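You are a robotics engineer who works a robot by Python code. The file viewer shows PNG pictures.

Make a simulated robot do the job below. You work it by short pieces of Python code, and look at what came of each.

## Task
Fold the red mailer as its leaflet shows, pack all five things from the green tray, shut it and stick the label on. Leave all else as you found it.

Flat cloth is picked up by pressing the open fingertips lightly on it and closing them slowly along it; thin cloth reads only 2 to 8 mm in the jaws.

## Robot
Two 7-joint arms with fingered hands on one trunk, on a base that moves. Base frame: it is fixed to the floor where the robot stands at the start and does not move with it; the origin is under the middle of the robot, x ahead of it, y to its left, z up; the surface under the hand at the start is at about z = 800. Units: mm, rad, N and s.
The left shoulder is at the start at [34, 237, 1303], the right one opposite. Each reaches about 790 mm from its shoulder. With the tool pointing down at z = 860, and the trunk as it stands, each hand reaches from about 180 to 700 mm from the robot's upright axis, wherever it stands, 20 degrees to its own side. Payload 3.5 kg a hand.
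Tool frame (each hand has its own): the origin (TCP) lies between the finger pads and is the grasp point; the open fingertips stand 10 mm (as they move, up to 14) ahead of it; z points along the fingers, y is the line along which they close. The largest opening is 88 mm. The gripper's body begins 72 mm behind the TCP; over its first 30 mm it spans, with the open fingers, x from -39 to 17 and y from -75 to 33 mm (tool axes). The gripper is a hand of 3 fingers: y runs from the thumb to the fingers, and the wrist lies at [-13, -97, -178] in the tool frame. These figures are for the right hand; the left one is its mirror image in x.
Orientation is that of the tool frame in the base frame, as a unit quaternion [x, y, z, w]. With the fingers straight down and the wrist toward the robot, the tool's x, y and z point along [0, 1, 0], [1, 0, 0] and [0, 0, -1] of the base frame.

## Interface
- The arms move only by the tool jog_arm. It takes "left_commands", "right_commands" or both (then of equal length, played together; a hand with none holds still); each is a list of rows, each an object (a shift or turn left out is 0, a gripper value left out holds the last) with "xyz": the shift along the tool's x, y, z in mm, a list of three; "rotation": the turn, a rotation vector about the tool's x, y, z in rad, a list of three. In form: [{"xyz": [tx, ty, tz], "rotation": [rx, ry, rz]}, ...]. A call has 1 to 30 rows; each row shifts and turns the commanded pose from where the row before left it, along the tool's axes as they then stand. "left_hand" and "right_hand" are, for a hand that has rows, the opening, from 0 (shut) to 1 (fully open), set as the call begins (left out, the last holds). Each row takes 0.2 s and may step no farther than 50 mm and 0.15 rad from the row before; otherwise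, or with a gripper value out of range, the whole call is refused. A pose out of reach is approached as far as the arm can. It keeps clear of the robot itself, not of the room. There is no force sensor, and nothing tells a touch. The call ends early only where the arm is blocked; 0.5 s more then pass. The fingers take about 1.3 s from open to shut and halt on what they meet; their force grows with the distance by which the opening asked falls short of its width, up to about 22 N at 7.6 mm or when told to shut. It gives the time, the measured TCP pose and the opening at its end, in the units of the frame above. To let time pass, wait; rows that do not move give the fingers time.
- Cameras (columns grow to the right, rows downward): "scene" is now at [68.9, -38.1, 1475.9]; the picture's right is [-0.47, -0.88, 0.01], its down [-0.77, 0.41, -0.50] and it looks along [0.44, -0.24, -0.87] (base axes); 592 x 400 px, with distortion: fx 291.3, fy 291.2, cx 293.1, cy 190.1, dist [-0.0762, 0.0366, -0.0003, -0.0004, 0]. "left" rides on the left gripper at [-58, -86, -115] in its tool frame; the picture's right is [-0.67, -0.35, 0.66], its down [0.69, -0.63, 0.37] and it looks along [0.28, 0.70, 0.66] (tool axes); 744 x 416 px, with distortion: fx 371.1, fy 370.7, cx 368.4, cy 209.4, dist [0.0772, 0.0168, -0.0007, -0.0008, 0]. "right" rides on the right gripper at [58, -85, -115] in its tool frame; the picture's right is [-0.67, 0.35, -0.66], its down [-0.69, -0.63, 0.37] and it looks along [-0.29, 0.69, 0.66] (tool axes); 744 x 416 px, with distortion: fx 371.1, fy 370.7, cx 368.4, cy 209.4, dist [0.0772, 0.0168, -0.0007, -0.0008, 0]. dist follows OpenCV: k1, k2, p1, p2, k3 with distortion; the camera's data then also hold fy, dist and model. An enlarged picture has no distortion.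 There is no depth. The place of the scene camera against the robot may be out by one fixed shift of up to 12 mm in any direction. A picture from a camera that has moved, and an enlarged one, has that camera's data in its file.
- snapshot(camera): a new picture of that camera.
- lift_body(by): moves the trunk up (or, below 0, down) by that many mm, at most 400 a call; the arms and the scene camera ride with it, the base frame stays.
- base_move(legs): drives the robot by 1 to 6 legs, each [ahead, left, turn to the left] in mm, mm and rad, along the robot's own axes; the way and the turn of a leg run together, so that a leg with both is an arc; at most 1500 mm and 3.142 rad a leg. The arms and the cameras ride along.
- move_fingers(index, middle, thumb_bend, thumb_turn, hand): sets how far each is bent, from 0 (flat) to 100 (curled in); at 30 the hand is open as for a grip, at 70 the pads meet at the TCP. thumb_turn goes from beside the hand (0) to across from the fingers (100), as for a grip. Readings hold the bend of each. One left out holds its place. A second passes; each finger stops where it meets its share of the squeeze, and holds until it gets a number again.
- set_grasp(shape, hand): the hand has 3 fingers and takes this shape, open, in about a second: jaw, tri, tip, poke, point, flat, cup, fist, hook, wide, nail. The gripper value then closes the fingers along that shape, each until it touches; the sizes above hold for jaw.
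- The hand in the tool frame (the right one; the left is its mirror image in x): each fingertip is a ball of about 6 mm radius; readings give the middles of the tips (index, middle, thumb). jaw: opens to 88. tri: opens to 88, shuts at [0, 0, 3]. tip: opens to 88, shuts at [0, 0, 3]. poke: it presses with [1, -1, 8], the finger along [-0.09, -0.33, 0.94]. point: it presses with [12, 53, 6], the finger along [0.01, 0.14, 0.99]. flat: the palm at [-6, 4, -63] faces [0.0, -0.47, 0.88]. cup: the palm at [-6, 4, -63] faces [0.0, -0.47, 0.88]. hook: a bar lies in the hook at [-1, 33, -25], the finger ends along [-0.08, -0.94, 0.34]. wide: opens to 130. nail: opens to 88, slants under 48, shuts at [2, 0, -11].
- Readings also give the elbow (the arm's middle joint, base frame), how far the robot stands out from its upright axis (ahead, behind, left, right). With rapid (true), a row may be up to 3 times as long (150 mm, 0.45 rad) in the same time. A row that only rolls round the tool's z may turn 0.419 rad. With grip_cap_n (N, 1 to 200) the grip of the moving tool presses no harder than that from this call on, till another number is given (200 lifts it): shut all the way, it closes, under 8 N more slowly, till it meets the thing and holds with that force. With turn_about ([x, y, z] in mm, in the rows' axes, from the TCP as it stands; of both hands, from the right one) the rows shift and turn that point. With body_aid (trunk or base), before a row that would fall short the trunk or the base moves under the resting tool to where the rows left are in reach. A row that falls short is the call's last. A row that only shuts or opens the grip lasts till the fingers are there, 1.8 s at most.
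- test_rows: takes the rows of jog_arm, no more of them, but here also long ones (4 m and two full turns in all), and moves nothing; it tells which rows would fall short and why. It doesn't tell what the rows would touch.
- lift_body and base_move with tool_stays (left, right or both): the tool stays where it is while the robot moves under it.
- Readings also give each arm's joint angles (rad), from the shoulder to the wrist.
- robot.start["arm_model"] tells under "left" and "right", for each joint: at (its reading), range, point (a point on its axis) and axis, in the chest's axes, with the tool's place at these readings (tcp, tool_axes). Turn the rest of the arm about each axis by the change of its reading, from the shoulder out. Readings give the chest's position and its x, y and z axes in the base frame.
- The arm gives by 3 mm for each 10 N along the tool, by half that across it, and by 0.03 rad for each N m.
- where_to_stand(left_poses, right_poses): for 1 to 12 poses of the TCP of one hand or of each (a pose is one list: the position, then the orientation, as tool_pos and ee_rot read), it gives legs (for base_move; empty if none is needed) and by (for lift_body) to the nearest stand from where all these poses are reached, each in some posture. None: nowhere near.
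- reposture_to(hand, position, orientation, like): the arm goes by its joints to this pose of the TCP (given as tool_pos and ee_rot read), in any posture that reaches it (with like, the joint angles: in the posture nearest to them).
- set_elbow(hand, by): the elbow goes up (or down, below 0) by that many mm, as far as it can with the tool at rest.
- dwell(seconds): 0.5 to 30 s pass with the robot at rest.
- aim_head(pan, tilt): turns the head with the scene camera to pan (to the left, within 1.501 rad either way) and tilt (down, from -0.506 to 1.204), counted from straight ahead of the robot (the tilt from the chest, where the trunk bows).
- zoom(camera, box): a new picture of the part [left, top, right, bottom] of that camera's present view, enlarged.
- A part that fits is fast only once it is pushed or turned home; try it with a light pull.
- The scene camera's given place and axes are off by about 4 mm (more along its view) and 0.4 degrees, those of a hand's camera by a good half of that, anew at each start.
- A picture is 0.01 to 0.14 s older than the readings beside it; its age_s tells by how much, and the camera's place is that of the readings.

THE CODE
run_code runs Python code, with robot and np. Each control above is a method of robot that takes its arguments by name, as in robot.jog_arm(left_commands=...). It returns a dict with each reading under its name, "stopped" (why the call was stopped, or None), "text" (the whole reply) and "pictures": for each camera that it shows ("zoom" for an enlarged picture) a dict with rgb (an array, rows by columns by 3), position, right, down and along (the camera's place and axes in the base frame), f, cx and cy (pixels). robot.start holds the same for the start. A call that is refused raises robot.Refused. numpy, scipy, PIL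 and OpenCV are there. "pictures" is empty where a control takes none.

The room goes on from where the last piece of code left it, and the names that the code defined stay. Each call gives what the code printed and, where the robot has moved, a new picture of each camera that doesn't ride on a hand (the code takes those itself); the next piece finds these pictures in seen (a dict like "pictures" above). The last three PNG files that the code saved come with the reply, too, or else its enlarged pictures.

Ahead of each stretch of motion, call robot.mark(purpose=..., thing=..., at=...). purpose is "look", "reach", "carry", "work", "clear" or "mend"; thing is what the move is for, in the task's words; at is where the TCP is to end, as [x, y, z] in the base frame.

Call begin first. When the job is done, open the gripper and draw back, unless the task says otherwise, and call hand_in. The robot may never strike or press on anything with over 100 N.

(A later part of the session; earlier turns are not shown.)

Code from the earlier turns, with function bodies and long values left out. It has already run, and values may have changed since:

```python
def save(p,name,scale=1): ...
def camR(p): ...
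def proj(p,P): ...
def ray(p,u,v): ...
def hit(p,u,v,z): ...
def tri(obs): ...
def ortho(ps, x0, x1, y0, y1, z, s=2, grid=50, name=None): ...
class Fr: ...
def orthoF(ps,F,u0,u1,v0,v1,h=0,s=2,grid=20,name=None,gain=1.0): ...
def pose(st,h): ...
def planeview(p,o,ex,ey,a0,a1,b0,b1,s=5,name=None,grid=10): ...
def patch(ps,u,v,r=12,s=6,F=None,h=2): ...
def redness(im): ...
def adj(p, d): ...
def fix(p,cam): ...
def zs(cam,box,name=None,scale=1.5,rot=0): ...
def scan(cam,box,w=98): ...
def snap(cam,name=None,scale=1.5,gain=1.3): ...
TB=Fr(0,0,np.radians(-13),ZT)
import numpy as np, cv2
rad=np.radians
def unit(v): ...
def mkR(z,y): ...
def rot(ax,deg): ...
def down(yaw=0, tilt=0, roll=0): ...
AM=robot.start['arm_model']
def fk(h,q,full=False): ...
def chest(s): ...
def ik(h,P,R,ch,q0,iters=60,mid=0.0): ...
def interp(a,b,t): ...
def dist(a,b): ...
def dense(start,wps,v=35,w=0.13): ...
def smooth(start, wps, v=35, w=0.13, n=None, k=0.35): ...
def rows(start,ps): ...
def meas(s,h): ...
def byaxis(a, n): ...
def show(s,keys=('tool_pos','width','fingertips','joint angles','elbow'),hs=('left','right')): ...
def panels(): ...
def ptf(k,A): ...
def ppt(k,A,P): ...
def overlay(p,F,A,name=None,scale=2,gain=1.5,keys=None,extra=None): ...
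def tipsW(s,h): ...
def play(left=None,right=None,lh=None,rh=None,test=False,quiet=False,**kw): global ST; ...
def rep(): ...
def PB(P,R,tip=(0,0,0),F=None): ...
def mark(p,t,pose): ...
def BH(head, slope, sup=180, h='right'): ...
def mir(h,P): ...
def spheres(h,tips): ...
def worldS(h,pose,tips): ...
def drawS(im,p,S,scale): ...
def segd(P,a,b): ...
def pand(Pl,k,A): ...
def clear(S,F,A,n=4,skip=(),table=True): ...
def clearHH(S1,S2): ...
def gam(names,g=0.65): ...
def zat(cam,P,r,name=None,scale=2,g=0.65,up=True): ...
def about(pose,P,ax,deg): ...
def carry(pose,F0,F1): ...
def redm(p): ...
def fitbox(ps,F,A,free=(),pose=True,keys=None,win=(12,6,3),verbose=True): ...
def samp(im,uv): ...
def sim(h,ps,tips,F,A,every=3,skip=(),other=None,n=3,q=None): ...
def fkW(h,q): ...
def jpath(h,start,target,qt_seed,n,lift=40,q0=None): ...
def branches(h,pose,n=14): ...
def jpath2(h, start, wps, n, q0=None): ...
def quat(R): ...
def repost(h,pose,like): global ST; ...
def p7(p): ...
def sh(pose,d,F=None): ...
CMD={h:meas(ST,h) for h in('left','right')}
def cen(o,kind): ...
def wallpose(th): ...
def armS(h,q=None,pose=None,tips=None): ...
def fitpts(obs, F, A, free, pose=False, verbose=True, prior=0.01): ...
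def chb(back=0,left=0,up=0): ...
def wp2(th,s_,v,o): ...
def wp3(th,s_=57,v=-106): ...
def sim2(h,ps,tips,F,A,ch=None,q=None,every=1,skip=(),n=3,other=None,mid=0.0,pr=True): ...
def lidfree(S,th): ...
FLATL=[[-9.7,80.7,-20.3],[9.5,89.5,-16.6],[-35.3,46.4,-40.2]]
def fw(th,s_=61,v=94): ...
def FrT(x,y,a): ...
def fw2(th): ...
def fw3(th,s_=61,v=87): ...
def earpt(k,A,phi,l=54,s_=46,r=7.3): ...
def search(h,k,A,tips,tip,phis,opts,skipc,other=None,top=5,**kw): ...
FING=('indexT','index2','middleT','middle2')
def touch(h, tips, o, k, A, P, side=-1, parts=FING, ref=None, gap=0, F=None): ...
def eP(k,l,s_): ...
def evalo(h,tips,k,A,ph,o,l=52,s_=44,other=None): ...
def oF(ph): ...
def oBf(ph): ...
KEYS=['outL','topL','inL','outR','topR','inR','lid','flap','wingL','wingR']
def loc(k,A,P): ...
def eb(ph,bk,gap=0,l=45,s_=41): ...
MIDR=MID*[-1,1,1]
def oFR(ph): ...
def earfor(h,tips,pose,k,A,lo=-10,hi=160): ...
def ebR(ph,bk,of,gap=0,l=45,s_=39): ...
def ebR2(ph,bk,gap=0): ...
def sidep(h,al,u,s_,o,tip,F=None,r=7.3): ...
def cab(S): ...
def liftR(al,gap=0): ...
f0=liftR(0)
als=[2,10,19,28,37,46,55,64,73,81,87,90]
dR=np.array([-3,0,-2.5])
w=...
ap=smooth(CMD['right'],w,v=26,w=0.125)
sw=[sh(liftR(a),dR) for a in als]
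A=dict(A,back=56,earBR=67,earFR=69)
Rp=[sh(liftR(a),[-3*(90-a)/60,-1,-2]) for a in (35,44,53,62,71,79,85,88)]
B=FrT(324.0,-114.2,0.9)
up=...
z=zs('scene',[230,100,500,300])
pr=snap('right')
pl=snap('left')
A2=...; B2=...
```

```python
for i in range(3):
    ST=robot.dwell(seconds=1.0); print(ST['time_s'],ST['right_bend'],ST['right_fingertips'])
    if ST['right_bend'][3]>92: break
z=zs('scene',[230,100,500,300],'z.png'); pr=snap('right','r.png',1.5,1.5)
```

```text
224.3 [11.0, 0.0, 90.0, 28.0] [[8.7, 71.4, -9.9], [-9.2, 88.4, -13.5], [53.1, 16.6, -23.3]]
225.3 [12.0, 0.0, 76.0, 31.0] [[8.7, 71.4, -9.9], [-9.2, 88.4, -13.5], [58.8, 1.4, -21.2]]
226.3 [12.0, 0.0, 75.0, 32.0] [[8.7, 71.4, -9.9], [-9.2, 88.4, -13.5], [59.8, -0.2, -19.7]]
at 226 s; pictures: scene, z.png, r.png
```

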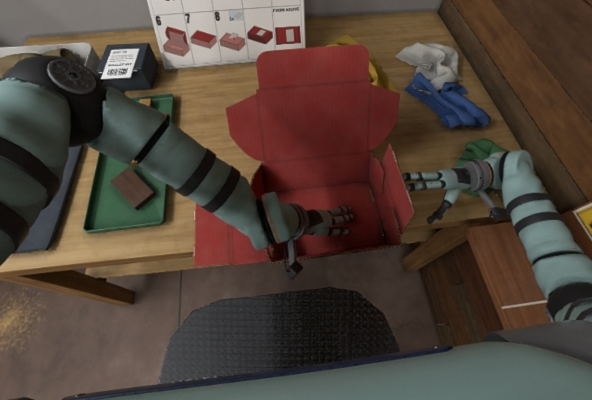

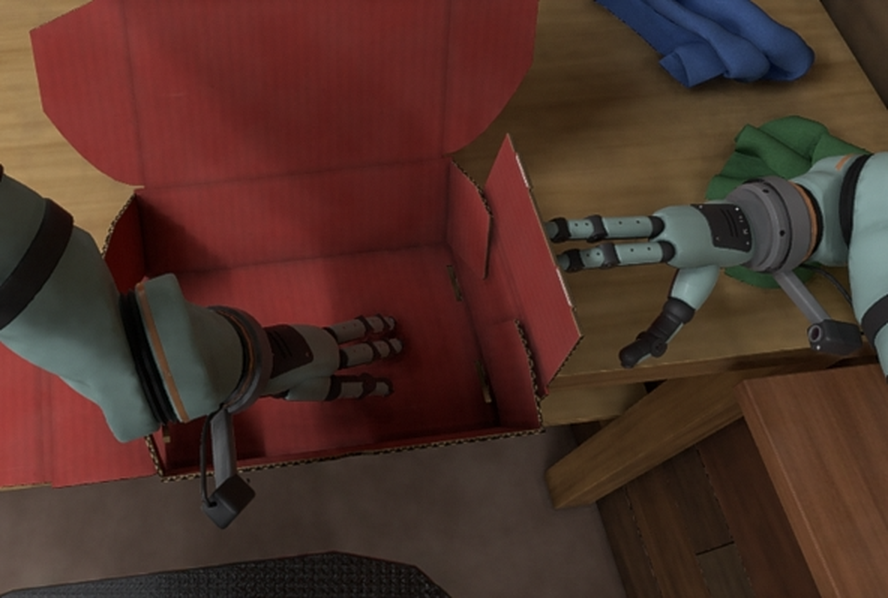

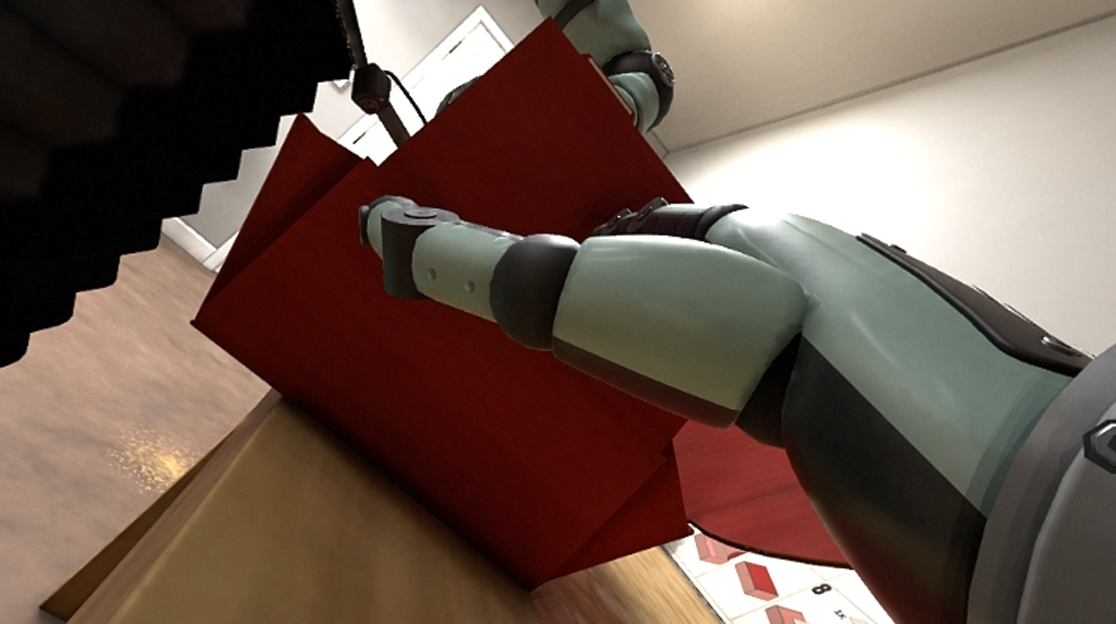

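```python
s=play(right=[sh(CMD['right'],[0,2,0])],grip_cap_n=200,quiet=True)
ST=robot.move_fingers(index=11,middle=15,thumb_bend=70,thumb_turn=100,hand='right'); print(ST['time_s'],ST['right_bend'],ST['right_fingertips'])
z=zs('scene',[230,100,500,300],'z.png'); pr=snap('right','r.png',1.5,1.5)
s=robot.snapshot(camera='scene'); print([k for k in s])
```

```text
228.2 [12.0, 3.0, 75.0, 28.0] [[8.7, 71.4, -9.9], [-8.4, 84.5, -11.3], [58.3, -6.3, -14.6]]
['stopped', 'text', 'taken', 'pictures']
at 228 s; pictures: scene, z.png, r.png
```

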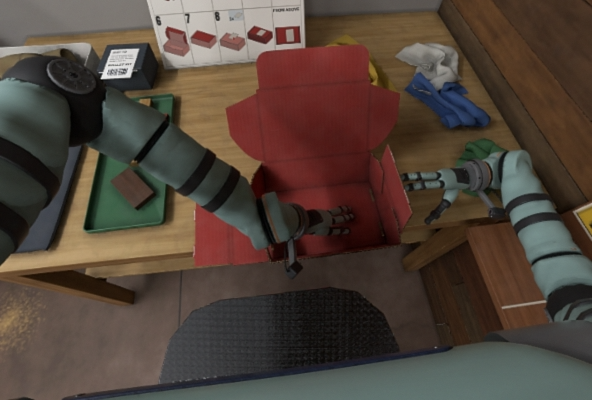

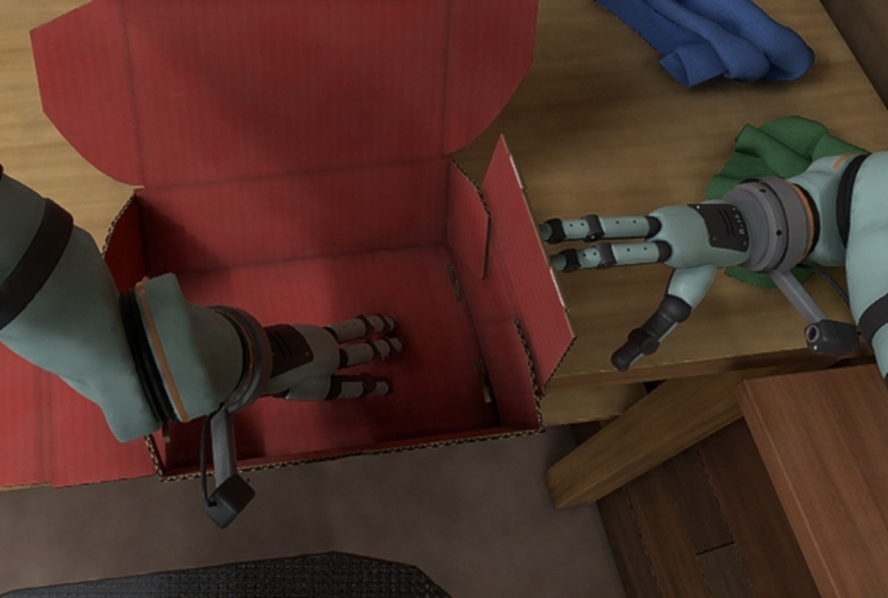

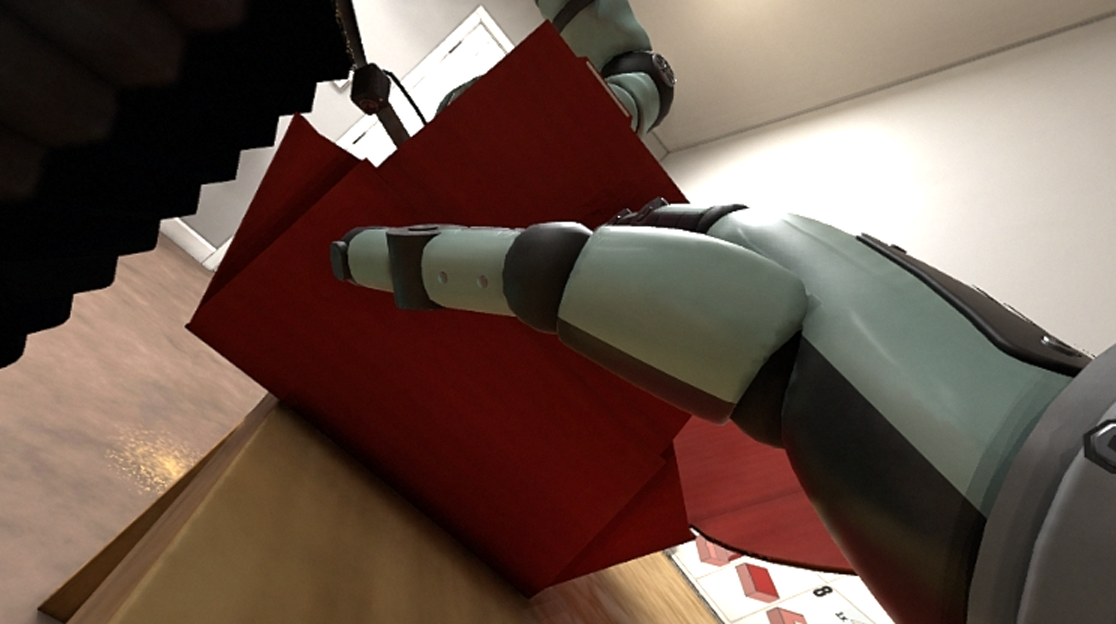

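```python
ST=robot.set_grasp(shape='jaw',hand='right'); rep()
z=zs('scene',[230,100,500,300]); pr=snap('right'); pl=snap('left')
def fitside(ps,F,A,sd='R',pose=True,extra=('back',),win=(14,8,3)):
    A=dict(A); tot=A.get('top'+sd,0)+A.get('in'+sd,0)
    for it in range(2):
        A['top'+sd]=tot/2; A['in'+sd]=tot/2
        F,A=fitbox(ps,F,A,free=tuple(extra)+('out'+sd,'in'+sd),pose=pose,win=win,keys=KEYS,verbose=it==1); tot=A['top'+sd]+A['in'+sd]
    A['top'+sd]=A['in'+sd]=tot/2; print('out %.1f  roll %.1f'%(A['out'+sd],tot)); return F,A
B2,A2=fitside([z,pr],B,dict(A,outR=82,topR=3,inR=3,earBR=85,earFR=85))
overlay(z,B2,A2,'z.png',1.5); overlay(pr,B2,A2,'r.png',1.5)
```

```text
left B [-36.8  19.3  -9.8] err [ 1.1 -4.8  8.4] rot [-3.3 -2.1 -0.2] w 0.0 bend [0.0, 0.0, 32.0, 0.0]
    tips [[-10.1, -58.6, 12.2], [9.9, -57.4, 6.4], [-45.4, -37.4, 32.1]] tool [[-10.0, 82.0, -20.8], [8.9, 89.4, -15.9], [-33.9, 48.0, -39.8]] 
    q [1.557, 0.246, -2.068, 1.817, 0.428, -0.717, 1.873] elb [336. 198. 362.]
right B [   0.3 -176.4   56.4] err [-1.8 -0.5  4. ] rot [ 1.2 -0.7 -0.5] w 81.7 bend [30.0, 28.0, 34.0, 96.0]
    tips [[-4.6, -141.4, 92.4], [9.5, -138.3, 93.3], [-1.3, -207.3, 18.3]] tool [[4.8, 50.2, 1.8], [-9.3, 52.9, 3.6], [1.8, -49.0, 2.6]] 
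    q [0.127, 0.665, 0.042, 1.314, 2.859, -2.126, -1.004] elb [  69. -427.  166.]
fit n 151 med 0.59 TB [ 322.7 -113.3] ang 0.54 {'back': np.float64(55.0), 'outR': np.float64(87.0), 'inR': np.float64(-2.1)}
out 87.0  roll -1.7
at 229 s; pictures: scene, z.png, r.png
```

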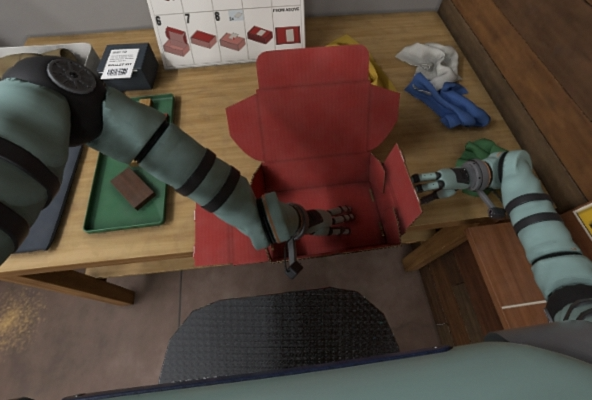

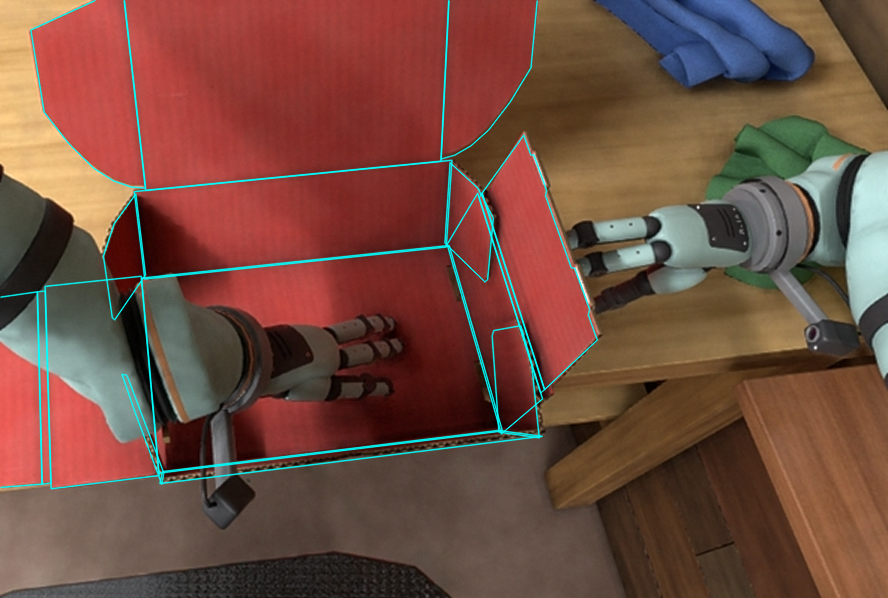

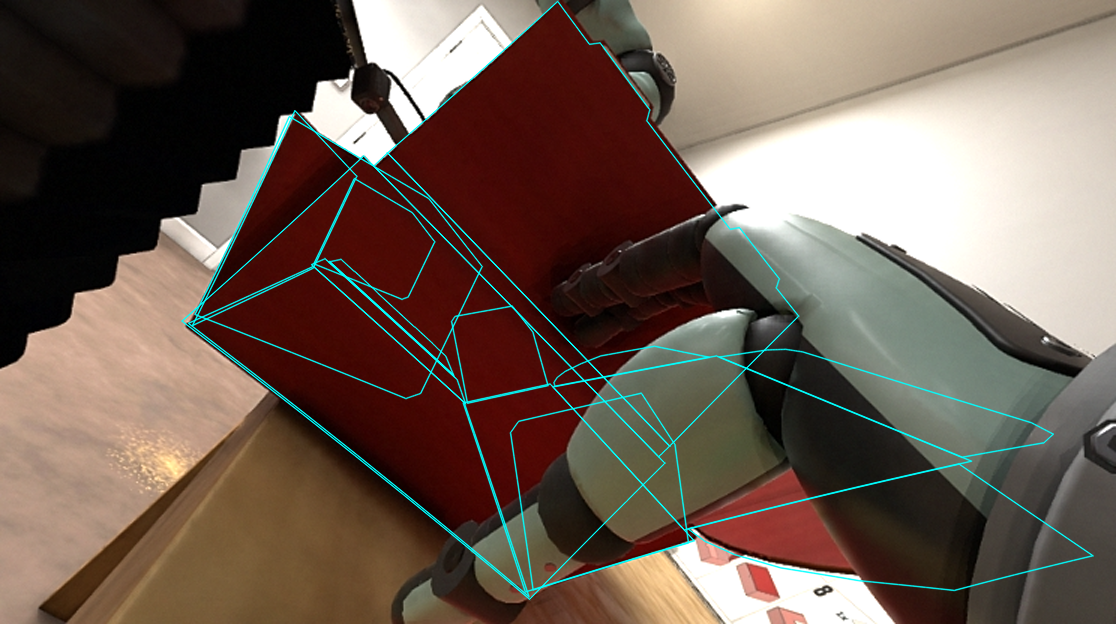

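```python
def chain(Phi,al=90,d=50,r=7.3):
    # side view: x inward from the base crease, y above it; ball centre on the inner wall's outer face
    a1=rad(al); a2=a1+rad(Phi/2); a3=a1+rad(Phi); e=lambda a:np.array([-np.cos(a),np.sin(a)]); n=lambda a:np.array([-np.sin(a),-np.cos(a)])
    return 74.4*e(a1)+6*e(a2)+d*e(a3)+r*n(a3)
def sidepose(h,xy,tau,tip,u=0,F=None,yaw=0):
    sg=1 if h=='right' else -1
    R=rot([0,0,1],yaw)@rot([1,0,0],sg*tau)@down(sg*90)
    return PB([u,sg*(xy[0]-123.1),xy[1]+1.1],R,tip,F)
def jawtips(c,h='right'):
    t=(100-c)/87.; z=2.7+3.0*np.sin(np.pi*t); T=[[5.2,c/2-1,z-0.5],[-8.8,c/2,z+0.3],[0,-c/2,1+2*t+2*np.sin(np.pi*t)]]
    return [[-x,y,z] for x,y,z in T] if h=='left' else T
def fball(c): t=(100-c)/87.; return np.array([0,c/2-1.5*t,4.8+2.5*np.sin(np.pi*t)-t])
print(np.round(sidepose('right',[0,0],47,[0,0,0])[1].T@CMD['right'][1],2))
seq=[(2,28,46),(8,42,45),(18,50,44),(30,52,43),(43,53,43),(55,54,43),(64,55,43)]
dz=np.array([1.5,0,-3.5])
Rp=[sh(sidepose('right',chain(P_,89,d),t,fball(100)),dz) for P_,d,t in seq]
As=[dict(A,outR=89,topR=P_/2,inR=P_/2,earBR=90,earFR=90) for P_,d,t in seq]
sim2('right',[sh(p_,-dz) for p_ in Rp],jawtips(100),B,As,other=armS('left'))
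play(right=Rp,test=True)
```

```text
[[ 1.    0.   -0.  ]
 [-0.    1.   -0.01]
 [ 0.    0.01  1.  ]]
0 [ 0.12  0.69  0.05  1.41  2.83 -2.08 -0.95] e0/0 elb [  62. -430.  173.] wr [ 342. -479.  131.] [('inR:middleT', -1), ('inR:indexT', 1), ('inR:middle2', 7)] ('indexT', 'index2', 104)
1 [ 0.11  0.7   0.06  1.48  2.81 -2.04 -0.92] e0/0 elb [  59. -433.  175.] wr [ 342. -473.  149.] [('inR:middleT', -1), ('inR:indexT', 1), ('inR:middle2', 7)] ('indexT', 'index2', 110)
2 [ 0.1   0.7   0.06  1.54  2.77 -2.   -0.89] e0/0 elb [  57. -433.  174.] wr [ 342. -462.  161.] [('inR:middleT', -1), ('inR:indexT', 1), ('inR:middle2', 8)] ('indexT', 'index2', 108)
3 [ 0.09  0.68  0.06  1.58  2.72 -1.96 -0.88] e0/0 elb [  55. -428.  171.] wr [ 342. -450.  164.] [('inR:middleT', -1), ('inR:indexT', 1), ('inR:middle2', 9)] ('indexT', 'index2', 100)
4 [ 0.09  0.65  0.05  1.6   2.68 -1.94 -0.88] e0/0 elb [  55. -421.  165.] wr [ 342. -438.  159.] [('inR:middleT', -1), ('inR:indexT', 0), ('inR:middle2', 9)] ('indexT', 'index2', 90)
5 [ 0.09  0.62  0.04  1.6   2.65 -1.93 -0.89] e0/0 elb [  55. -415.  160.] wr [ 342. -428.  152.] [('inR:middleT', 0), ('inR:indexT', 0), ('inR:middle2', 9)] ('indexT', 'index2', 79)
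6 [ 0.09  0.6   0.03  1.6   2.62 -1.92 -0.9 ] e0/0 elb [  55. -409.  156.] wr [ 341. -422.  145.] [('inR:middleT', 0), ('inR:indexT', 0), ('inR:middle2', 9)] ('indexT', 'index2', 70)
every row is in reach
right fingertips at the last pose, as now bent (base frame): [[269.0, -259.0, 914.0], [283.0, -263.0, 912.0], [258.0, -331.0, 845.0]]
at 229 s; pictures: scene
```

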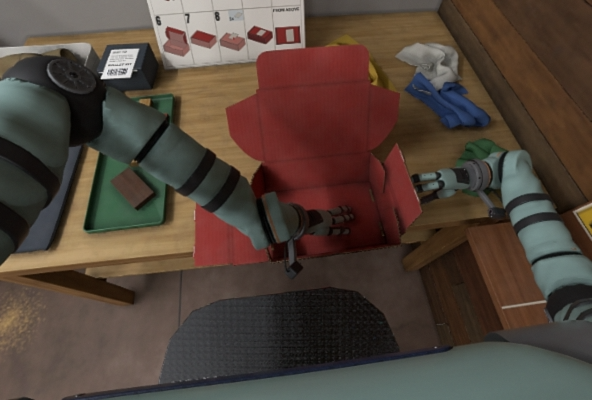

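```python
mark('work','right inner wall of the red mailer',Rp[-1])
s=play(right=Rp)
z=zs('scene',[270,120,450,260]); pr=snap('right'); pl=snap('left')
z2=zs('scene',[200,30,480,280])
B2,A2=fitside([z2,pr],B,dict(A,outR=92,topR=28,inR=28,earBR=95,earFR=95))
overlay(z,B2,A2,'z.png',1.5); overlay(pr,B2,A2,'r.png',1.5); overlay(pl,B2,A2,'l.png',1.5)
```

```text
left B [-36.7  19.4  -9.8] err [ 1.2 -4.7  8.4] rot [-3.3 -2.1 -0.1] w 0.0 bend [0.0, 0.0, 32.0, 0.0]
    tips [[-9.9, -58.4, 12.2], [10.1, -57.2, 6.4], [-45.2, -37.3, 32.1]] tool [[-10.0, 82.0, -20.8], [8.9, 89.4, -15.9], [-33.9, 48.0, -39.8]] 
    q [1.56, 0.248, -2.066, 1.82, 0.429, -0.719, 1.874] elb [336. 200. 364.]
right B [  -0.3 -116.5   83.6] err [-1.8 -1.   5.6] rot [ 1.4 -0.9 -0.5] w 86.5 bend [31.0, 30.0, 30.0, 97.0]
    tips [[-5.3, -80.1, 116.5], [8.8, -78.1, 116.8], [-0.4, -152.3, 48.2]] tool [[4.8, 49.0, 1.9], [-9.2, 50.6, 3.4], [0.3, -50.3, 0.2]] 
    q [0.082, 0.588, 0.056, 1.614, 2.634, -1.929, -0.902] elb [  54. -405.  151.]
fit n 239 med 0.31 TB [ 324.9 -114.8] ang 1.07 {'back': np.float64(56.6), 'outR': np.float64(97.8), 'inR': np.float64(21.3)}
out 97.8  roll 42.3
at 231 s; pictures: scene, z.png, r.png, l.png
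```

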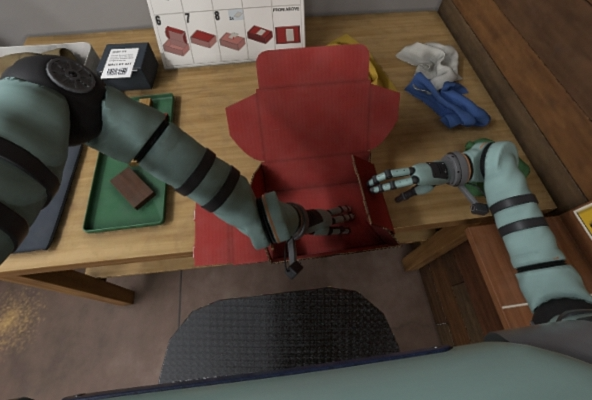

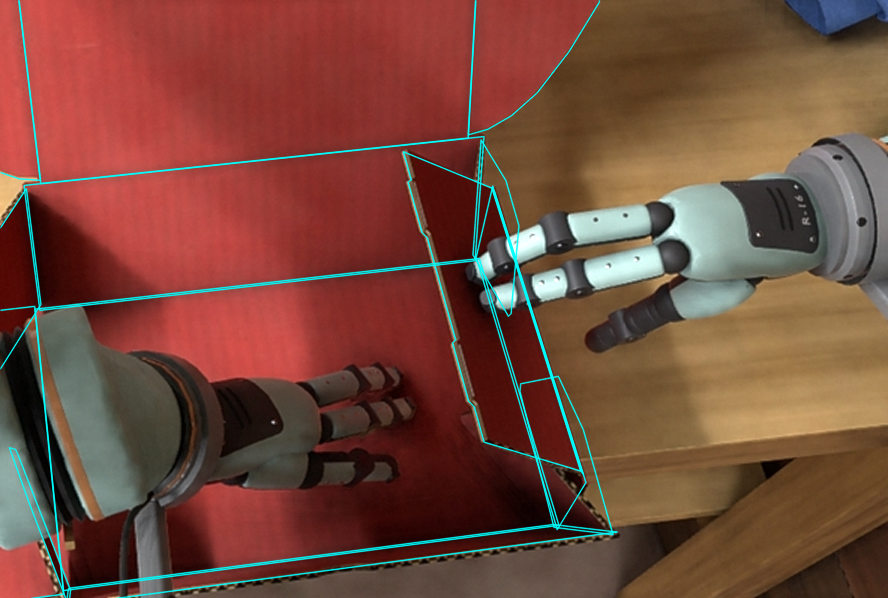

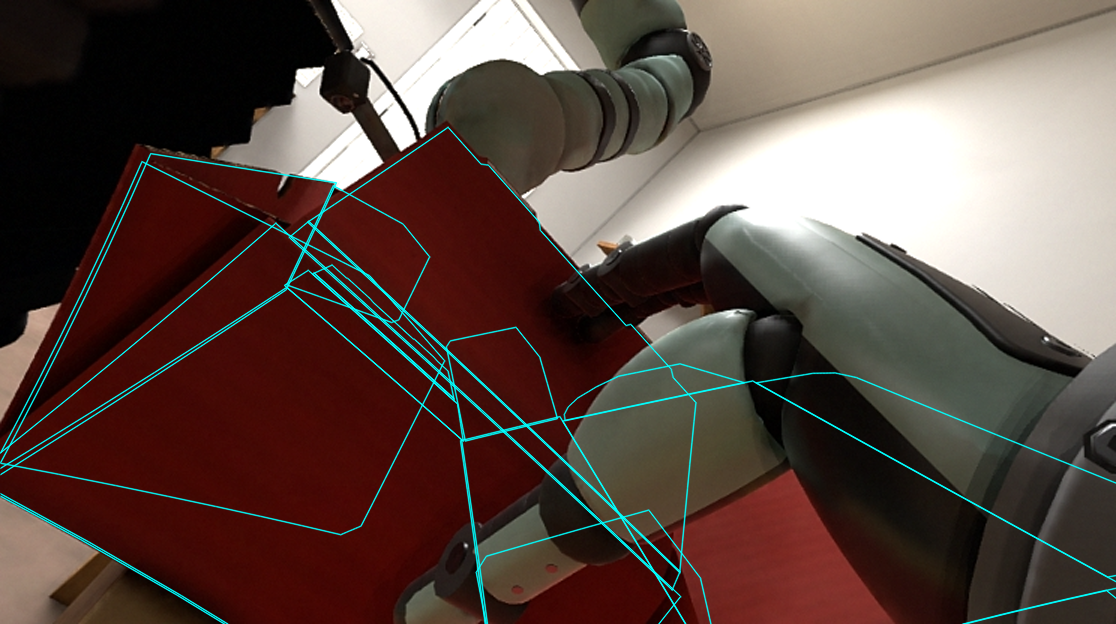

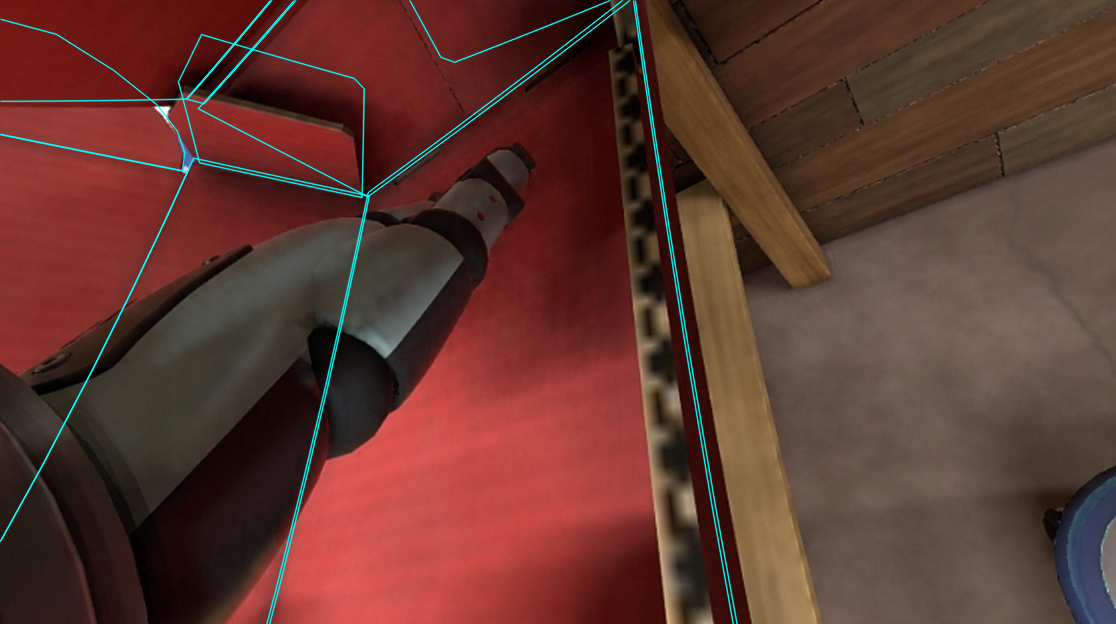

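```python
B=FrT(324.5,-114.5,1.0)
R0H=np.array([[0,1,0],[0,0,-1],[-1,0,0.]])
def RH2(rho,zeta=6,psi=-4): return rot([0,0,1],psi)@rot([1,0,0],zeta)@rot([0,1,0],rho)@R0H
WL=[[-7,59,-3],[9,60,-2],[0,-60,-4]]
Ar=dict(A,back=55,front=68,outR=55,topR=10,inR=10,earBR=72,earFR=72)
def h2(th,rho,gap=0,v=104,s_=54,zeta=6,psi=-4,tips=WL,F=None): return touch('left',tips,RH2(rho,zeta,psi),'back',dict(Ar,back=th),[76.7+s_,v],gap=gap,F=F)
for th,rho,fr in [(54,30,68),(66,26,72),(78,21,82),(90,15,90),(90,8,90)]:
    p_=h2(th,rho); S=worldS('left',p_,WL); Ai=dict(Ar,back=th,front=fr)
    print(th,rho,B.l(p_[0]+np.array(WL)@p_[1].T).round(0).tolist(),clear(S,B,Ai,3),clear([x for x in S if x[2] not in FING],B,Ai,4))
    print('    ',[(b[0].round(2).tolist(),b[1]) for b in branches('left',p_)][:2])
```

```text
54 30 [[122.0, 103.0, 44.0], [115.0, 105.0, 30.0], [16.0, 106.0, 98.0]] [('back:index2', 0), ('earBL:index2', 0), ('earBL:middle2', 2)] [('earBL:thumb1', 6), ('wingL:index1', 9), ('earBL:index1', 10), ('earBL:palm', 11)]
     [([1.02, 0.81, -1.7, 1.84, 2.15, 0.48, 0.69], array([260., 400., 283.])), ([0.26, 0.48, -0.68, 1.82, 1.08, -0.58, 1.6], array([ 99., 361., 133.]))]
66 26 [[112.0, 104.0, 53.0], [106.0, 104.0, 38.0], [2.0, 107.0, 99.0]] [('back:index2', 0), ('earBL:index2', 0), ('earBL:middle2', 0)] [('wingL:index1', 7), ('earBL:thumb1', 10), ('earBL:index1', 11), ('earBL:palm', 13)]
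     [([0.95, 0.82, -1.64, 1.88, 2.12, 0.5, 0.57], array([246., 408., 270.])), ([0.21, 0.48, -0.67, 1.86, 1.05, -0.54, 1.52], array([ 84., 362., 129.]))]
78 21 [[102.0, 104.0, 59.0], [97.0, 104.0, 44.0], [-12.0, 109.0, 95.0]] [('earBL:middle2', 0), ('back:middle2', 0), ('back:index2', 1)] [('wingL:index1', 6), ('earBL:index1', 12), ('back:index1', 13), ('earBL:palm', 14)]
     [([0.83, 0.83, -1.54, 1.9, 2.06, 0.49, 0.46], array([224., 416., 249.])), ([0.17, 0.48, -0.68, 1.88, 1.05, -0.47, 1.38], array([ 70., 364., 128.]))]
90 15 [[90.0, 104.0, 63.0], [87.0, 104.0, 47.0], [-26.0, 110.0, 87.0]] [('earBL:middle2', 0), ('back:middle2', 0), ('back:index2', 3)] [('wingL:index1', 6), ('earBL:index1', 13), ('back:index1', 14), ('earFL:thumb2', 15)]
     [([0.65, 0.81, -1.39, 1.9, 1.96, 0.42, 0.37], array([188., 421., 218.])), ([0.14, 0.5, -0.71, 1.88, 1.1, -0.35, 1.17], array([ 60., 369., 128.]))]
90 8 [[88.0, 104.0, 63.0], [87.0, 104.0, 47.0], [-30.0, 112.0, 73.0]] [('earBL:middle2', 0), ('back:middle2', 0), ('back:index2', 1)] [('earFL:thumb2', 1), ('wingL:index1', 7), ('earBL:index1', 12), ('back:index1', 14)]
     [([0.37, 0.7, -1.07, 1.83, 1.74, 0.15, 0.41], array([123., 409., 168.])), ([0.23, 0.6, -0.87, 1.83, 1.22, -0.07, 0.91], array([ 86., 390., 144.]))]
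at 231 s; pictures: none, as the robot has not moved
```

```python
import inspect
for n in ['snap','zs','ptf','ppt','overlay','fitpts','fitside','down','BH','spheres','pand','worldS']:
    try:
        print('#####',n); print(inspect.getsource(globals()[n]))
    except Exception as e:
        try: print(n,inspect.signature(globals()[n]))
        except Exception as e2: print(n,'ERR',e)
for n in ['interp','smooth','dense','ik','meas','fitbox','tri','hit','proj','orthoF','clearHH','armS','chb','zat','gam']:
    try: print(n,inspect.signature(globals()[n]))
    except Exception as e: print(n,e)
print(A,Ar); print(FLATL,WL,FING,R0H)
rep()
```

```text
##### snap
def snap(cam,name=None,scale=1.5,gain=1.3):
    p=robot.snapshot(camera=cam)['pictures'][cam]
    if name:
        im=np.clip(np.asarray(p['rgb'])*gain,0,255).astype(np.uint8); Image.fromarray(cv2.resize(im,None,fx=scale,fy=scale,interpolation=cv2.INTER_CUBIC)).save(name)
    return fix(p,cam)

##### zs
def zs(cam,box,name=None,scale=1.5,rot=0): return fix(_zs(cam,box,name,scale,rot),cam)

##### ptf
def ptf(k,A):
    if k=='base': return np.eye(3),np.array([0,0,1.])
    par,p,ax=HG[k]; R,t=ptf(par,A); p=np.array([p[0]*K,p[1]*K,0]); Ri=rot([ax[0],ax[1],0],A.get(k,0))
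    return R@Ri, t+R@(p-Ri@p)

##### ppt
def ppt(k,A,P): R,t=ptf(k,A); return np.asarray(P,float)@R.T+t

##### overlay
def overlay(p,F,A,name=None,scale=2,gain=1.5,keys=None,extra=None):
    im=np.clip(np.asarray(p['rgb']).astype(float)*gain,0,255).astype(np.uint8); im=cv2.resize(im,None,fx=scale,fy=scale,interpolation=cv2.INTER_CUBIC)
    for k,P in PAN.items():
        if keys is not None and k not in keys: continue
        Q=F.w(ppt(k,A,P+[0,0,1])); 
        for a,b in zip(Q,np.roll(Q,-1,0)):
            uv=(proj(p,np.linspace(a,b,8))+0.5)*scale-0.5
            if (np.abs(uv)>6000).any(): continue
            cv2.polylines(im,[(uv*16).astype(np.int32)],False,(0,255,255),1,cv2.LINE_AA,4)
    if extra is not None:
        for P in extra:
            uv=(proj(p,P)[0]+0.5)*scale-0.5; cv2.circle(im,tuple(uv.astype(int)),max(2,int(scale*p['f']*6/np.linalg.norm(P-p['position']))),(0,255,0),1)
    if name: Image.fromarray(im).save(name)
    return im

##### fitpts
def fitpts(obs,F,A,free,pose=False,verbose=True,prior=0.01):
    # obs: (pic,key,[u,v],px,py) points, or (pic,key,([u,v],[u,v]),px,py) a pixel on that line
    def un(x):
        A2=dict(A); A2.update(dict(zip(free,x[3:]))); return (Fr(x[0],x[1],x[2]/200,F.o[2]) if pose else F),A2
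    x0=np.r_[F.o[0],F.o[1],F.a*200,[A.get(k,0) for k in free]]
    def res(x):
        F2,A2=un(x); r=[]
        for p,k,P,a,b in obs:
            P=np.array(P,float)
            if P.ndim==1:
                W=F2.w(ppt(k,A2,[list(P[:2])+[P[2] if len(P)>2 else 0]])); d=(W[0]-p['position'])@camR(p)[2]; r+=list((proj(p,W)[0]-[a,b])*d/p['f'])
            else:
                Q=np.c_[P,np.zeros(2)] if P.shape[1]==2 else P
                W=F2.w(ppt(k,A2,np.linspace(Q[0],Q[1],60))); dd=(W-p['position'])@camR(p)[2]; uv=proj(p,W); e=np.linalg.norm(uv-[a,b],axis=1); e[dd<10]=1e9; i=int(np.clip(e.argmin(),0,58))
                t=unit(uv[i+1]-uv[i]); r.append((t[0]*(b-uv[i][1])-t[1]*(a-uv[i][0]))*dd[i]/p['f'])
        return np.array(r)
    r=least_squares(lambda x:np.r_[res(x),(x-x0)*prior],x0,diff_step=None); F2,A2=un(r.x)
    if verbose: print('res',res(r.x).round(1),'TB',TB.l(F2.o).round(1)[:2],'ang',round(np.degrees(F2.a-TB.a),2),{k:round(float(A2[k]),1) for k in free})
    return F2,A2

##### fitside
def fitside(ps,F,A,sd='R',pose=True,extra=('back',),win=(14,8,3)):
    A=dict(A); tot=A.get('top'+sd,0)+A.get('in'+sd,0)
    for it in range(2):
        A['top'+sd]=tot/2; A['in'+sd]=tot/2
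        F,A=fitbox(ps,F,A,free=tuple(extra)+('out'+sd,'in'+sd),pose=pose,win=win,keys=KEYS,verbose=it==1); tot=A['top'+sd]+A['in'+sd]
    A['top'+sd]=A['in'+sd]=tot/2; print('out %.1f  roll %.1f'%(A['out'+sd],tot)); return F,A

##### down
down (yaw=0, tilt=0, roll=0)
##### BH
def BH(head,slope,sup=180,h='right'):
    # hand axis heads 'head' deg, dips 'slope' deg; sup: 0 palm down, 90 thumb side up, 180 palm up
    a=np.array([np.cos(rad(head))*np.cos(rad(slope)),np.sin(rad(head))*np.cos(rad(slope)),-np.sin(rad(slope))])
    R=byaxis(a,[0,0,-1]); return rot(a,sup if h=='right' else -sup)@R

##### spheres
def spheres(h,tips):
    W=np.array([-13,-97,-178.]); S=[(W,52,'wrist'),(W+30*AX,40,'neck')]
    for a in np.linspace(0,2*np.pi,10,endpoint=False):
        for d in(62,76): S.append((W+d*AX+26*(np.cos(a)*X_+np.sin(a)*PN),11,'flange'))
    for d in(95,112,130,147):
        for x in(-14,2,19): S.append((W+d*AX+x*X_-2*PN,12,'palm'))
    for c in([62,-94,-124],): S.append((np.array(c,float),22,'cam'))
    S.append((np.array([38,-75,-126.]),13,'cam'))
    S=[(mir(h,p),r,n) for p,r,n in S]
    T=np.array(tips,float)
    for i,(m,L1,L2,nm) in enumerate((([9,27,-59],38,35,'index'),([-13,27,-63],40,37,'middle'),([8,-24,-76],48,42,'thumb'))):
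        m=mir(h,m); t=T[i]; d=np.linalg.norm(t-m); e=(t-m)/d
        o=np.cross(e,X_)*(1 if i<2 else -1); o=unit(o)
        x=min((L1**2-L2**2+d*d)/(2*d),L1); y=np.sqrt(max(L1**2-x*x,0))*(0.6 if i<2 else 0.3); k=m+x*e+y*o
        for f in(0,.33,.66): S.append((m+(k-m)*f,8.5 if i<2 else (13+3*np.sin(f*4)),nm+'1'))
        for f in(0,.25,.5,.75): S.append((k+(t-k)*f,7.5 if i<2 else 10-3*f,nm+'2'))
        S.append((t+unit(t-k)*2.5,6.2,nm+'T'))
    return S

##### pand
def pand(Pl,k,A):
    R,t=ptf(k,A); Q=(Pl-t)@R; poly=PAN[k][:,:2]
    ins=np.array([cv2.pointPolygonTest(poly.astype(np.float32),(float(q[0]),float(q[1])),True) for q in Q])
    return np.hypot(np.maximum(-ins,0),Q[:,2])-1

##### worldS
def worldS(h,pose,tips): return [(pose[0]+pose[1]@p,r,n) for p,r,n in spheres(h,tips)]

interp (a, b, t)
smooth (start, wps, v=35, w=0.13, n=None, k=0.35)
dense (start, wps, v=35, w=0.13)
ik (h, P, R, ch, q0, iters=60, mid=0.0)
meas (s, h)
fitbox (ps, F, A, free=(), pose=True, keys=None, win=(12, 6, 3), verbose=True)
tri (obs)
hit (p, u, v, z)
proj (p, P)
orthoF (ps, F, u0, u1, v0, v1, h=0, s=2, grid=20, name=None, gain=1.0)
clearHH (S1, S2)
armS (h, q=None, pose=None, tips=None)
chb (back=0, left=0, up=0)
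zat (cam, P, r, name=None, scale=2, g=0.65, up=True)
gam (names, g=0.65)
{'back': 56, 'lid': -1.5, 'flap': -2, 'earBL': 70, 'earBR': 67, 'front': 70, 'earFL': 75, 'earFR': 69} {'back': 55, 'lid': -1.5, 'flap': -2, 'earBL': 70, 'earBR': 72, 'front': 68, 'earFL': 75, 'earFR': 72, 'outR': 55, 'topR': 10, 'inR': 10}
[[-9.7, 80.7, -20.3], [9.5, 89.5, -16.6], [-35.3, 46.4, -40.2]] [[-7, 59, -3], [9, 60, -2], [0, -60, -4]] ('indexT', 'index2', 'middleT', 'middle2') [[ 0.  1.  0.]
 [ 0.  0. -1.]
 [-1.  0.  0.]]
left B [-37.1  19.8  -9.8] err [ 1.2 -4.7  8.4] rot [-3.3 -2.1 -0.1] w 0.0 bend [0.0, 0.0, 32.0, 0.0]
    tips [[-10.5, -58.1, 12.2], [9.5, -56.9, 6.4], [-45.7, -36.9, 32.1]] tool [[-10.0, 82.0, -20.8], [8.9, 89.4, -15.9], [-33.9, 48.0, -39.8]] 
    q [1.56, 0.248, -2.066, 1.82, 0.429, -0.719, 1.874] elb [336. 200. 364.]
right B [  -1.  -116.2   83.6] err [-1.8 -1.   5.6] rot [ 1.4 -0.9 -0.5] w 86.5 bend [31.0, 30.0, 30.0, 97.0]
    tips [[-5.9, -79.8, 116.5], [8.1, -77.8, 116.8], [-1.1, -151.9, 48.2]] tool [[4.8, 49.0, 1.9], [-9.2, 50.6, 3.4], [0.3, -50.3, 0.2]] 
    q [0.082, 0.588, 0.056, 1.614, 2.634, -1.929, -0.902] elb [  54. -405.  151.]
at 231 s; pictures: none, as the robot has not moved
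```

```python
p=zs('scene',[200,30,520,300],'a.png',scale=1.5)
pl=snap('left','b.png'); pr_=snap('right','c.png')
```

```text
at 231 s; pictures: a.png, b.png, c.png
```

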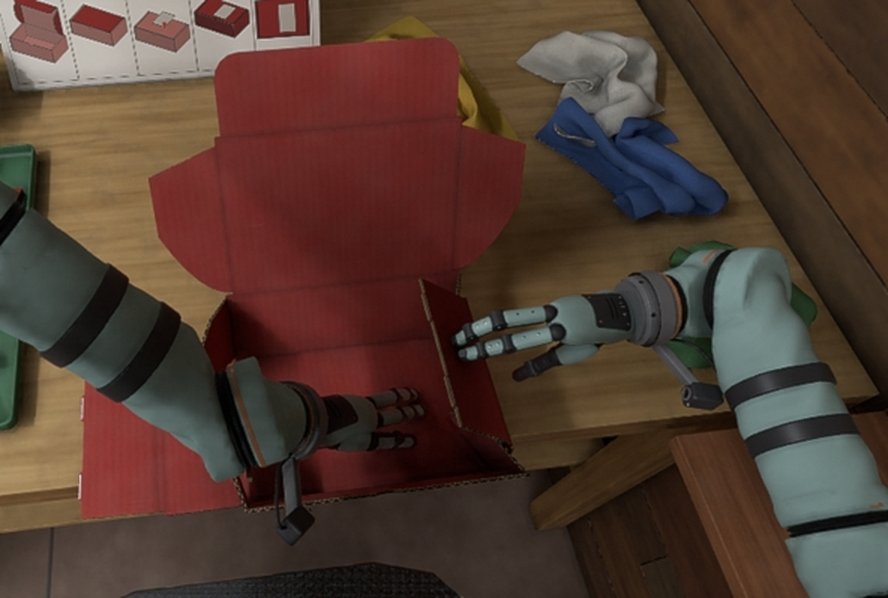

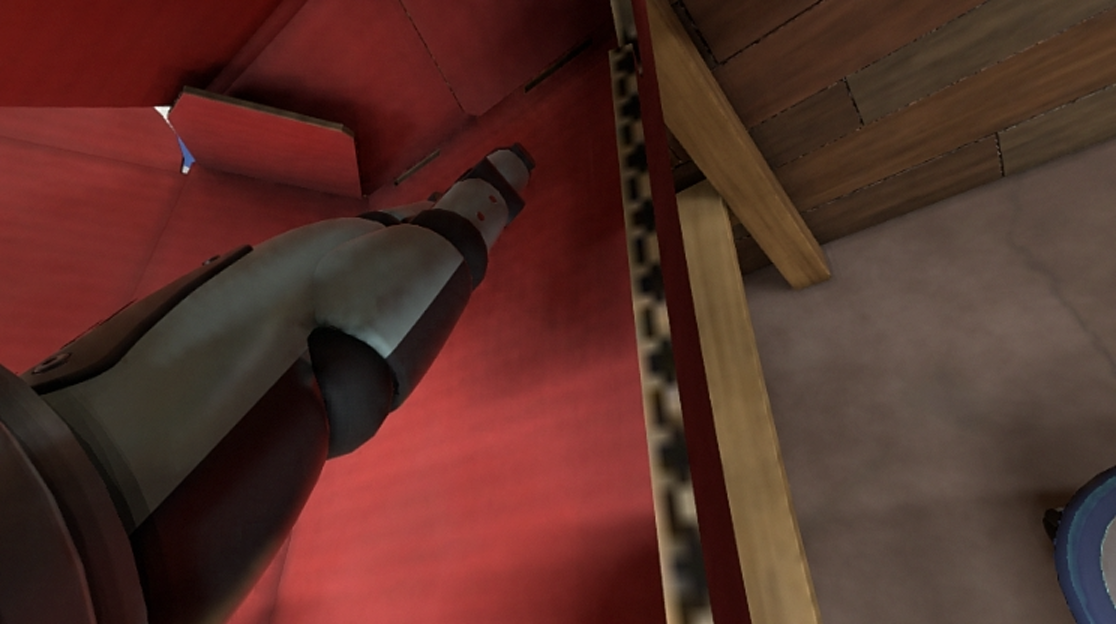

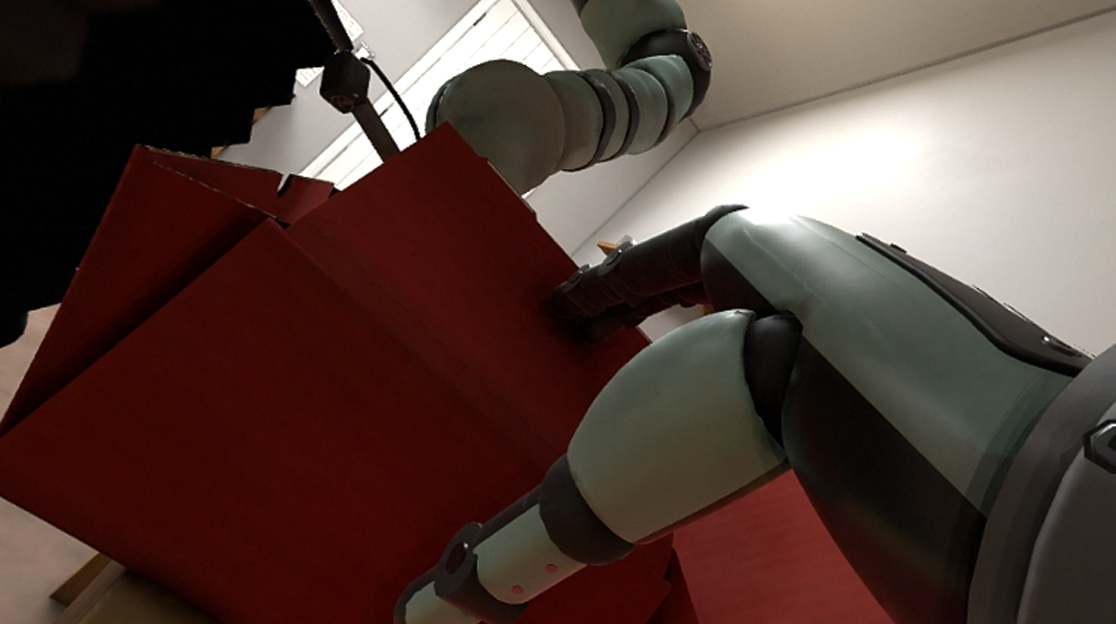

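```python
print(AM['right']['range'])
JR=jawtips(100)
Au=dict(Ar,back=90,front=90)
def fpush(th,tau,yaw,v=75,s_=58,gap=0,F=None,lean=0):
    R=rot([0,1,0],lean)@rot([0,0,1],yaw)@rot([1,0,0],tau)@down(90)
    return touch('right',JR,R,'front',dict(Ar,front=th),[-(76.7+s_),v],gap=gap,F=F,parts=FING+('middle1',))
q0=np.array(ST['right_joint angles'])
for tau,yaw in((0,0),(10,-10),(20,-10),(20,-25),(30,-15),(30,-30),(43,-15),(43,-30)):
    print('tau',tau,'yaw',yaw)
    ps=[fpush(68,tau,yaw,gap=8),fpush(90,tau,yaw)]
    q=q0
    for p_ in dense(CMD['right'],[ps[0]]): q,_,_,_=ik('right',p_[0],p_[1],chest(ST),q)
    sim2('right',ps,JR,B,[Ar,Au],q=q,skip=('middleT','middle2'))
    print('   cam',TB.l(ps[0][0]+ps[0][1]@[62,-94,-124]).round(0))
print(ST['text'])
```

```text
[[-1.15192, 2.96706], [-0.40143, 2.56563], [-2.56563, 2.56563], [0.03491, 2.51327], [-2.86234, 2.86234], [-2.86234, 2.86234], [-3.00197, 3.00197]]
tau 0 yaw 0
0 [-0.06  0.47 -0.5   2.4   1.44 -1.88 -0.15] e0/0 elb [   1. -363.  126.] wr [ 208. -188.  223.] [('front:middle1', 14), ('front:thumb2', 19), ('front:index2', 25)] 
1 [ 0.08  0.48 -0.47  2.34  1.55 -1.92 -0.07] e0/0 elb [  47. -365.  128.] wr [ 244. -187.  239.] [('front:thumb2', 10), ('front:thumbT', 10), ('front:index2', 15)] 
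   cam [ 133. -186.  169.]
tau 10 yaw -10
0 [-0.32  0.32 -0.33  2.4   1.38 -1.71 -0.41] e0/0 elb [ -79. -323.  127.] wr [ 179. -217.  195.] [('front:middle1', 14), ('front:palm', 19), ('front:index2', 24)] 
1 [-0.17  0.34 -0.31  2.36  1.46 -1.77 -0.29] e0/0 elb [ -32. -330.  117.] wr [ 214. -216.  211.] [('front:index2', 15), ('front:indexT', 15), ('front:middle1', 19)] 
   cam [ 107. -193.  143.]
tau 20 yaw -10
0 [-0.4   0.24 -0.22  2.3   1.56 -1.65 -0.68] e0/0 elb [-104. -299.  130.] wr [ 176. -240.  163.] [('front:palm', 8), ('front:middle1', 13), ('front:index2', 25)] 
1 [-0.26  0.26 -0.21  2.28  1.6  -1.69 -0.56] e0/0 elb [ -61. -309.  118.] wr [ 211. -240.  178.] [('front:index2', 14), ('front:indexT', 14), ('front:palm', 16)] 
   cam [ 105. -208.  113.]
tau 20 yaw -25
0 [-0.61  0.06 -0.21  2.39  1.33 -1.52 -0.75] e0/0 elb [-159. -239.  152.] wr [ 128. -228.  164.] [('front:middle1', 16), ('front:palm', 21), ('front:index2', 23)] 
1 [-0.47  0.07 -0.19  2.38  1.34 -1.59 -0.6 ] e0/0 elb [-121. -247.  131.] wr [ 161. -228.  178.] [('front:indexT', 13), ('front:index2', 14), ('front:middle1', 19)] 
   cam [  69. -178.  114.]
tau 30 yaw -15
0 [-0.5   0.11 -0.12  2.21  1.7  -1.61 -0.92] e0/0 elb [-131. -261.  137.] wr [ 156. -255.  127.] [('front:palm', 5), ('front:middle1', 12), ('front:flange', 21)] 
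1 [-0.38  0.13 -0.11  2.2   1.7  -1.62 -0.8 ] e0/0 elb [ -96. -272.  122.] wr [ 190. -254.  142.] [('front:palm', 6), ('front:middle1', 14), ('front:indexT', 14)] 
   cam [  91. -208.   82.]
tau 30 yaw -30
0 [-0.71 -0.08 -0.12  2.29  1.52 -1.46 -1.04] e0/0 elb [-175. -195.  168.] wr [ 106. -237.  129.] [('front:middle1', 16), ('front:index2', 21), ('front:palm', 23)] 
1 [-0.6  -0.07 -0.11  2.3   1.49 -1.49 -0.91] e0/0 elb [-148. -202.  148.] wr [ 137. -236.  142.] [('front:indexT', 12), ('front:index2', 14), ('front:middle1', 19)] 
   cam [  55. -175.   84.]
tau 43 yaw -15
0 [-0.49  0.05 -0.05  2.03  1.97 -1.66 -1.14] e0/0 elb [-126. -245.  133.] wr [ 155. -268.   77.] [('front:palm', 7), ('front:middle1', 10), ('front:flange', 11)] 
1 [-0.39  0.06 -0.04  2.03  1.96 -1.64 -1.05] e0/0 elb [ -98. -253.  121.] wr [ 187. -267.   91.] [('front:palm', -1), ('front:flange', 7), ('front:middle1', 9)] 
   cam [  92. -212.   40.]
tau 43 yaw -30
0 [-0.68 -0.14 -0.02  2.1   1.85 -1.53 -1.28] e0/0 elb [-164. -181.  162.] wr [ 102. -248.   79.] [('front:middle1', 16), ('front:index2', 20), ('front:indexT', 20)] 
1 [-0.6  -0.14 -0.02  2.12  1.8  -1.52 -1.18] e0/0 elb [-144. -187.  148.] wr [ 130. -248.   91.] [('front:indexT', 12), ('front:index2', 15), ('front:middle1', 17)] 
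   cam [  56. -178.   41.]
time_s: 231.0
left_tool_pos: [258.2, -157.5, 788.2]
left_ee_rot: [0.993, 0.114, -0.025, 0.007]
left_width: 0.0
left_shape: flat
left_bend: [0.0, 0.0, 32.0, 0.0]
left_fingertips: [[-10.0, 82.0, -20.8], [8.9, 89.4, -15.9], [-33.9, 48.0, -39.8]]
left_joint angles: [1.56, 0.248, -2.066, 1.82, 0.429, -0.719, 1.874]
left_elbow: [372.0, 119.5, 1162.2]
right_tool_pos: [265.3, -298.0, 881.6]
right_ee_rot: [0.099, 0.92, 0.375, 0.049]
right_width: 86.5
right_shape: jaw
right_bend: [31.0, 30.0, 30.0, 97.0]
right_fingertips: [[4.8, 49.0, 1.9], [-9.2, 50.6, 3.4], [0.3, -50.3, 0.2]]
right_joint angles: [0.082, 0.588, 0.056, 1.614, 2.634, -1.929, -0.902]
right_elbow: [-38.2, -407.3, 949.2]
right joints allow a turn about the tool's z of: [2.967, -0.524]
trunk travel left (down, up): [-278.0, 177.0]
robot x, y, heading: [-13.1, 7.9, -0.227]
stands out: [414.0, 248.0, 303.0, 483.0]
chest position: [-19.3, 4.6, 1200.9]
chest axes: [[0.9707, -0.2249, -0.0848], [0.2257, 0.9742, 0.0004], [0.0825, -0.0195, 0.9964]]
head pan, tilt: [-0.12, 1.0]
at 231 s; pictures: none, as the robot has not moved
```

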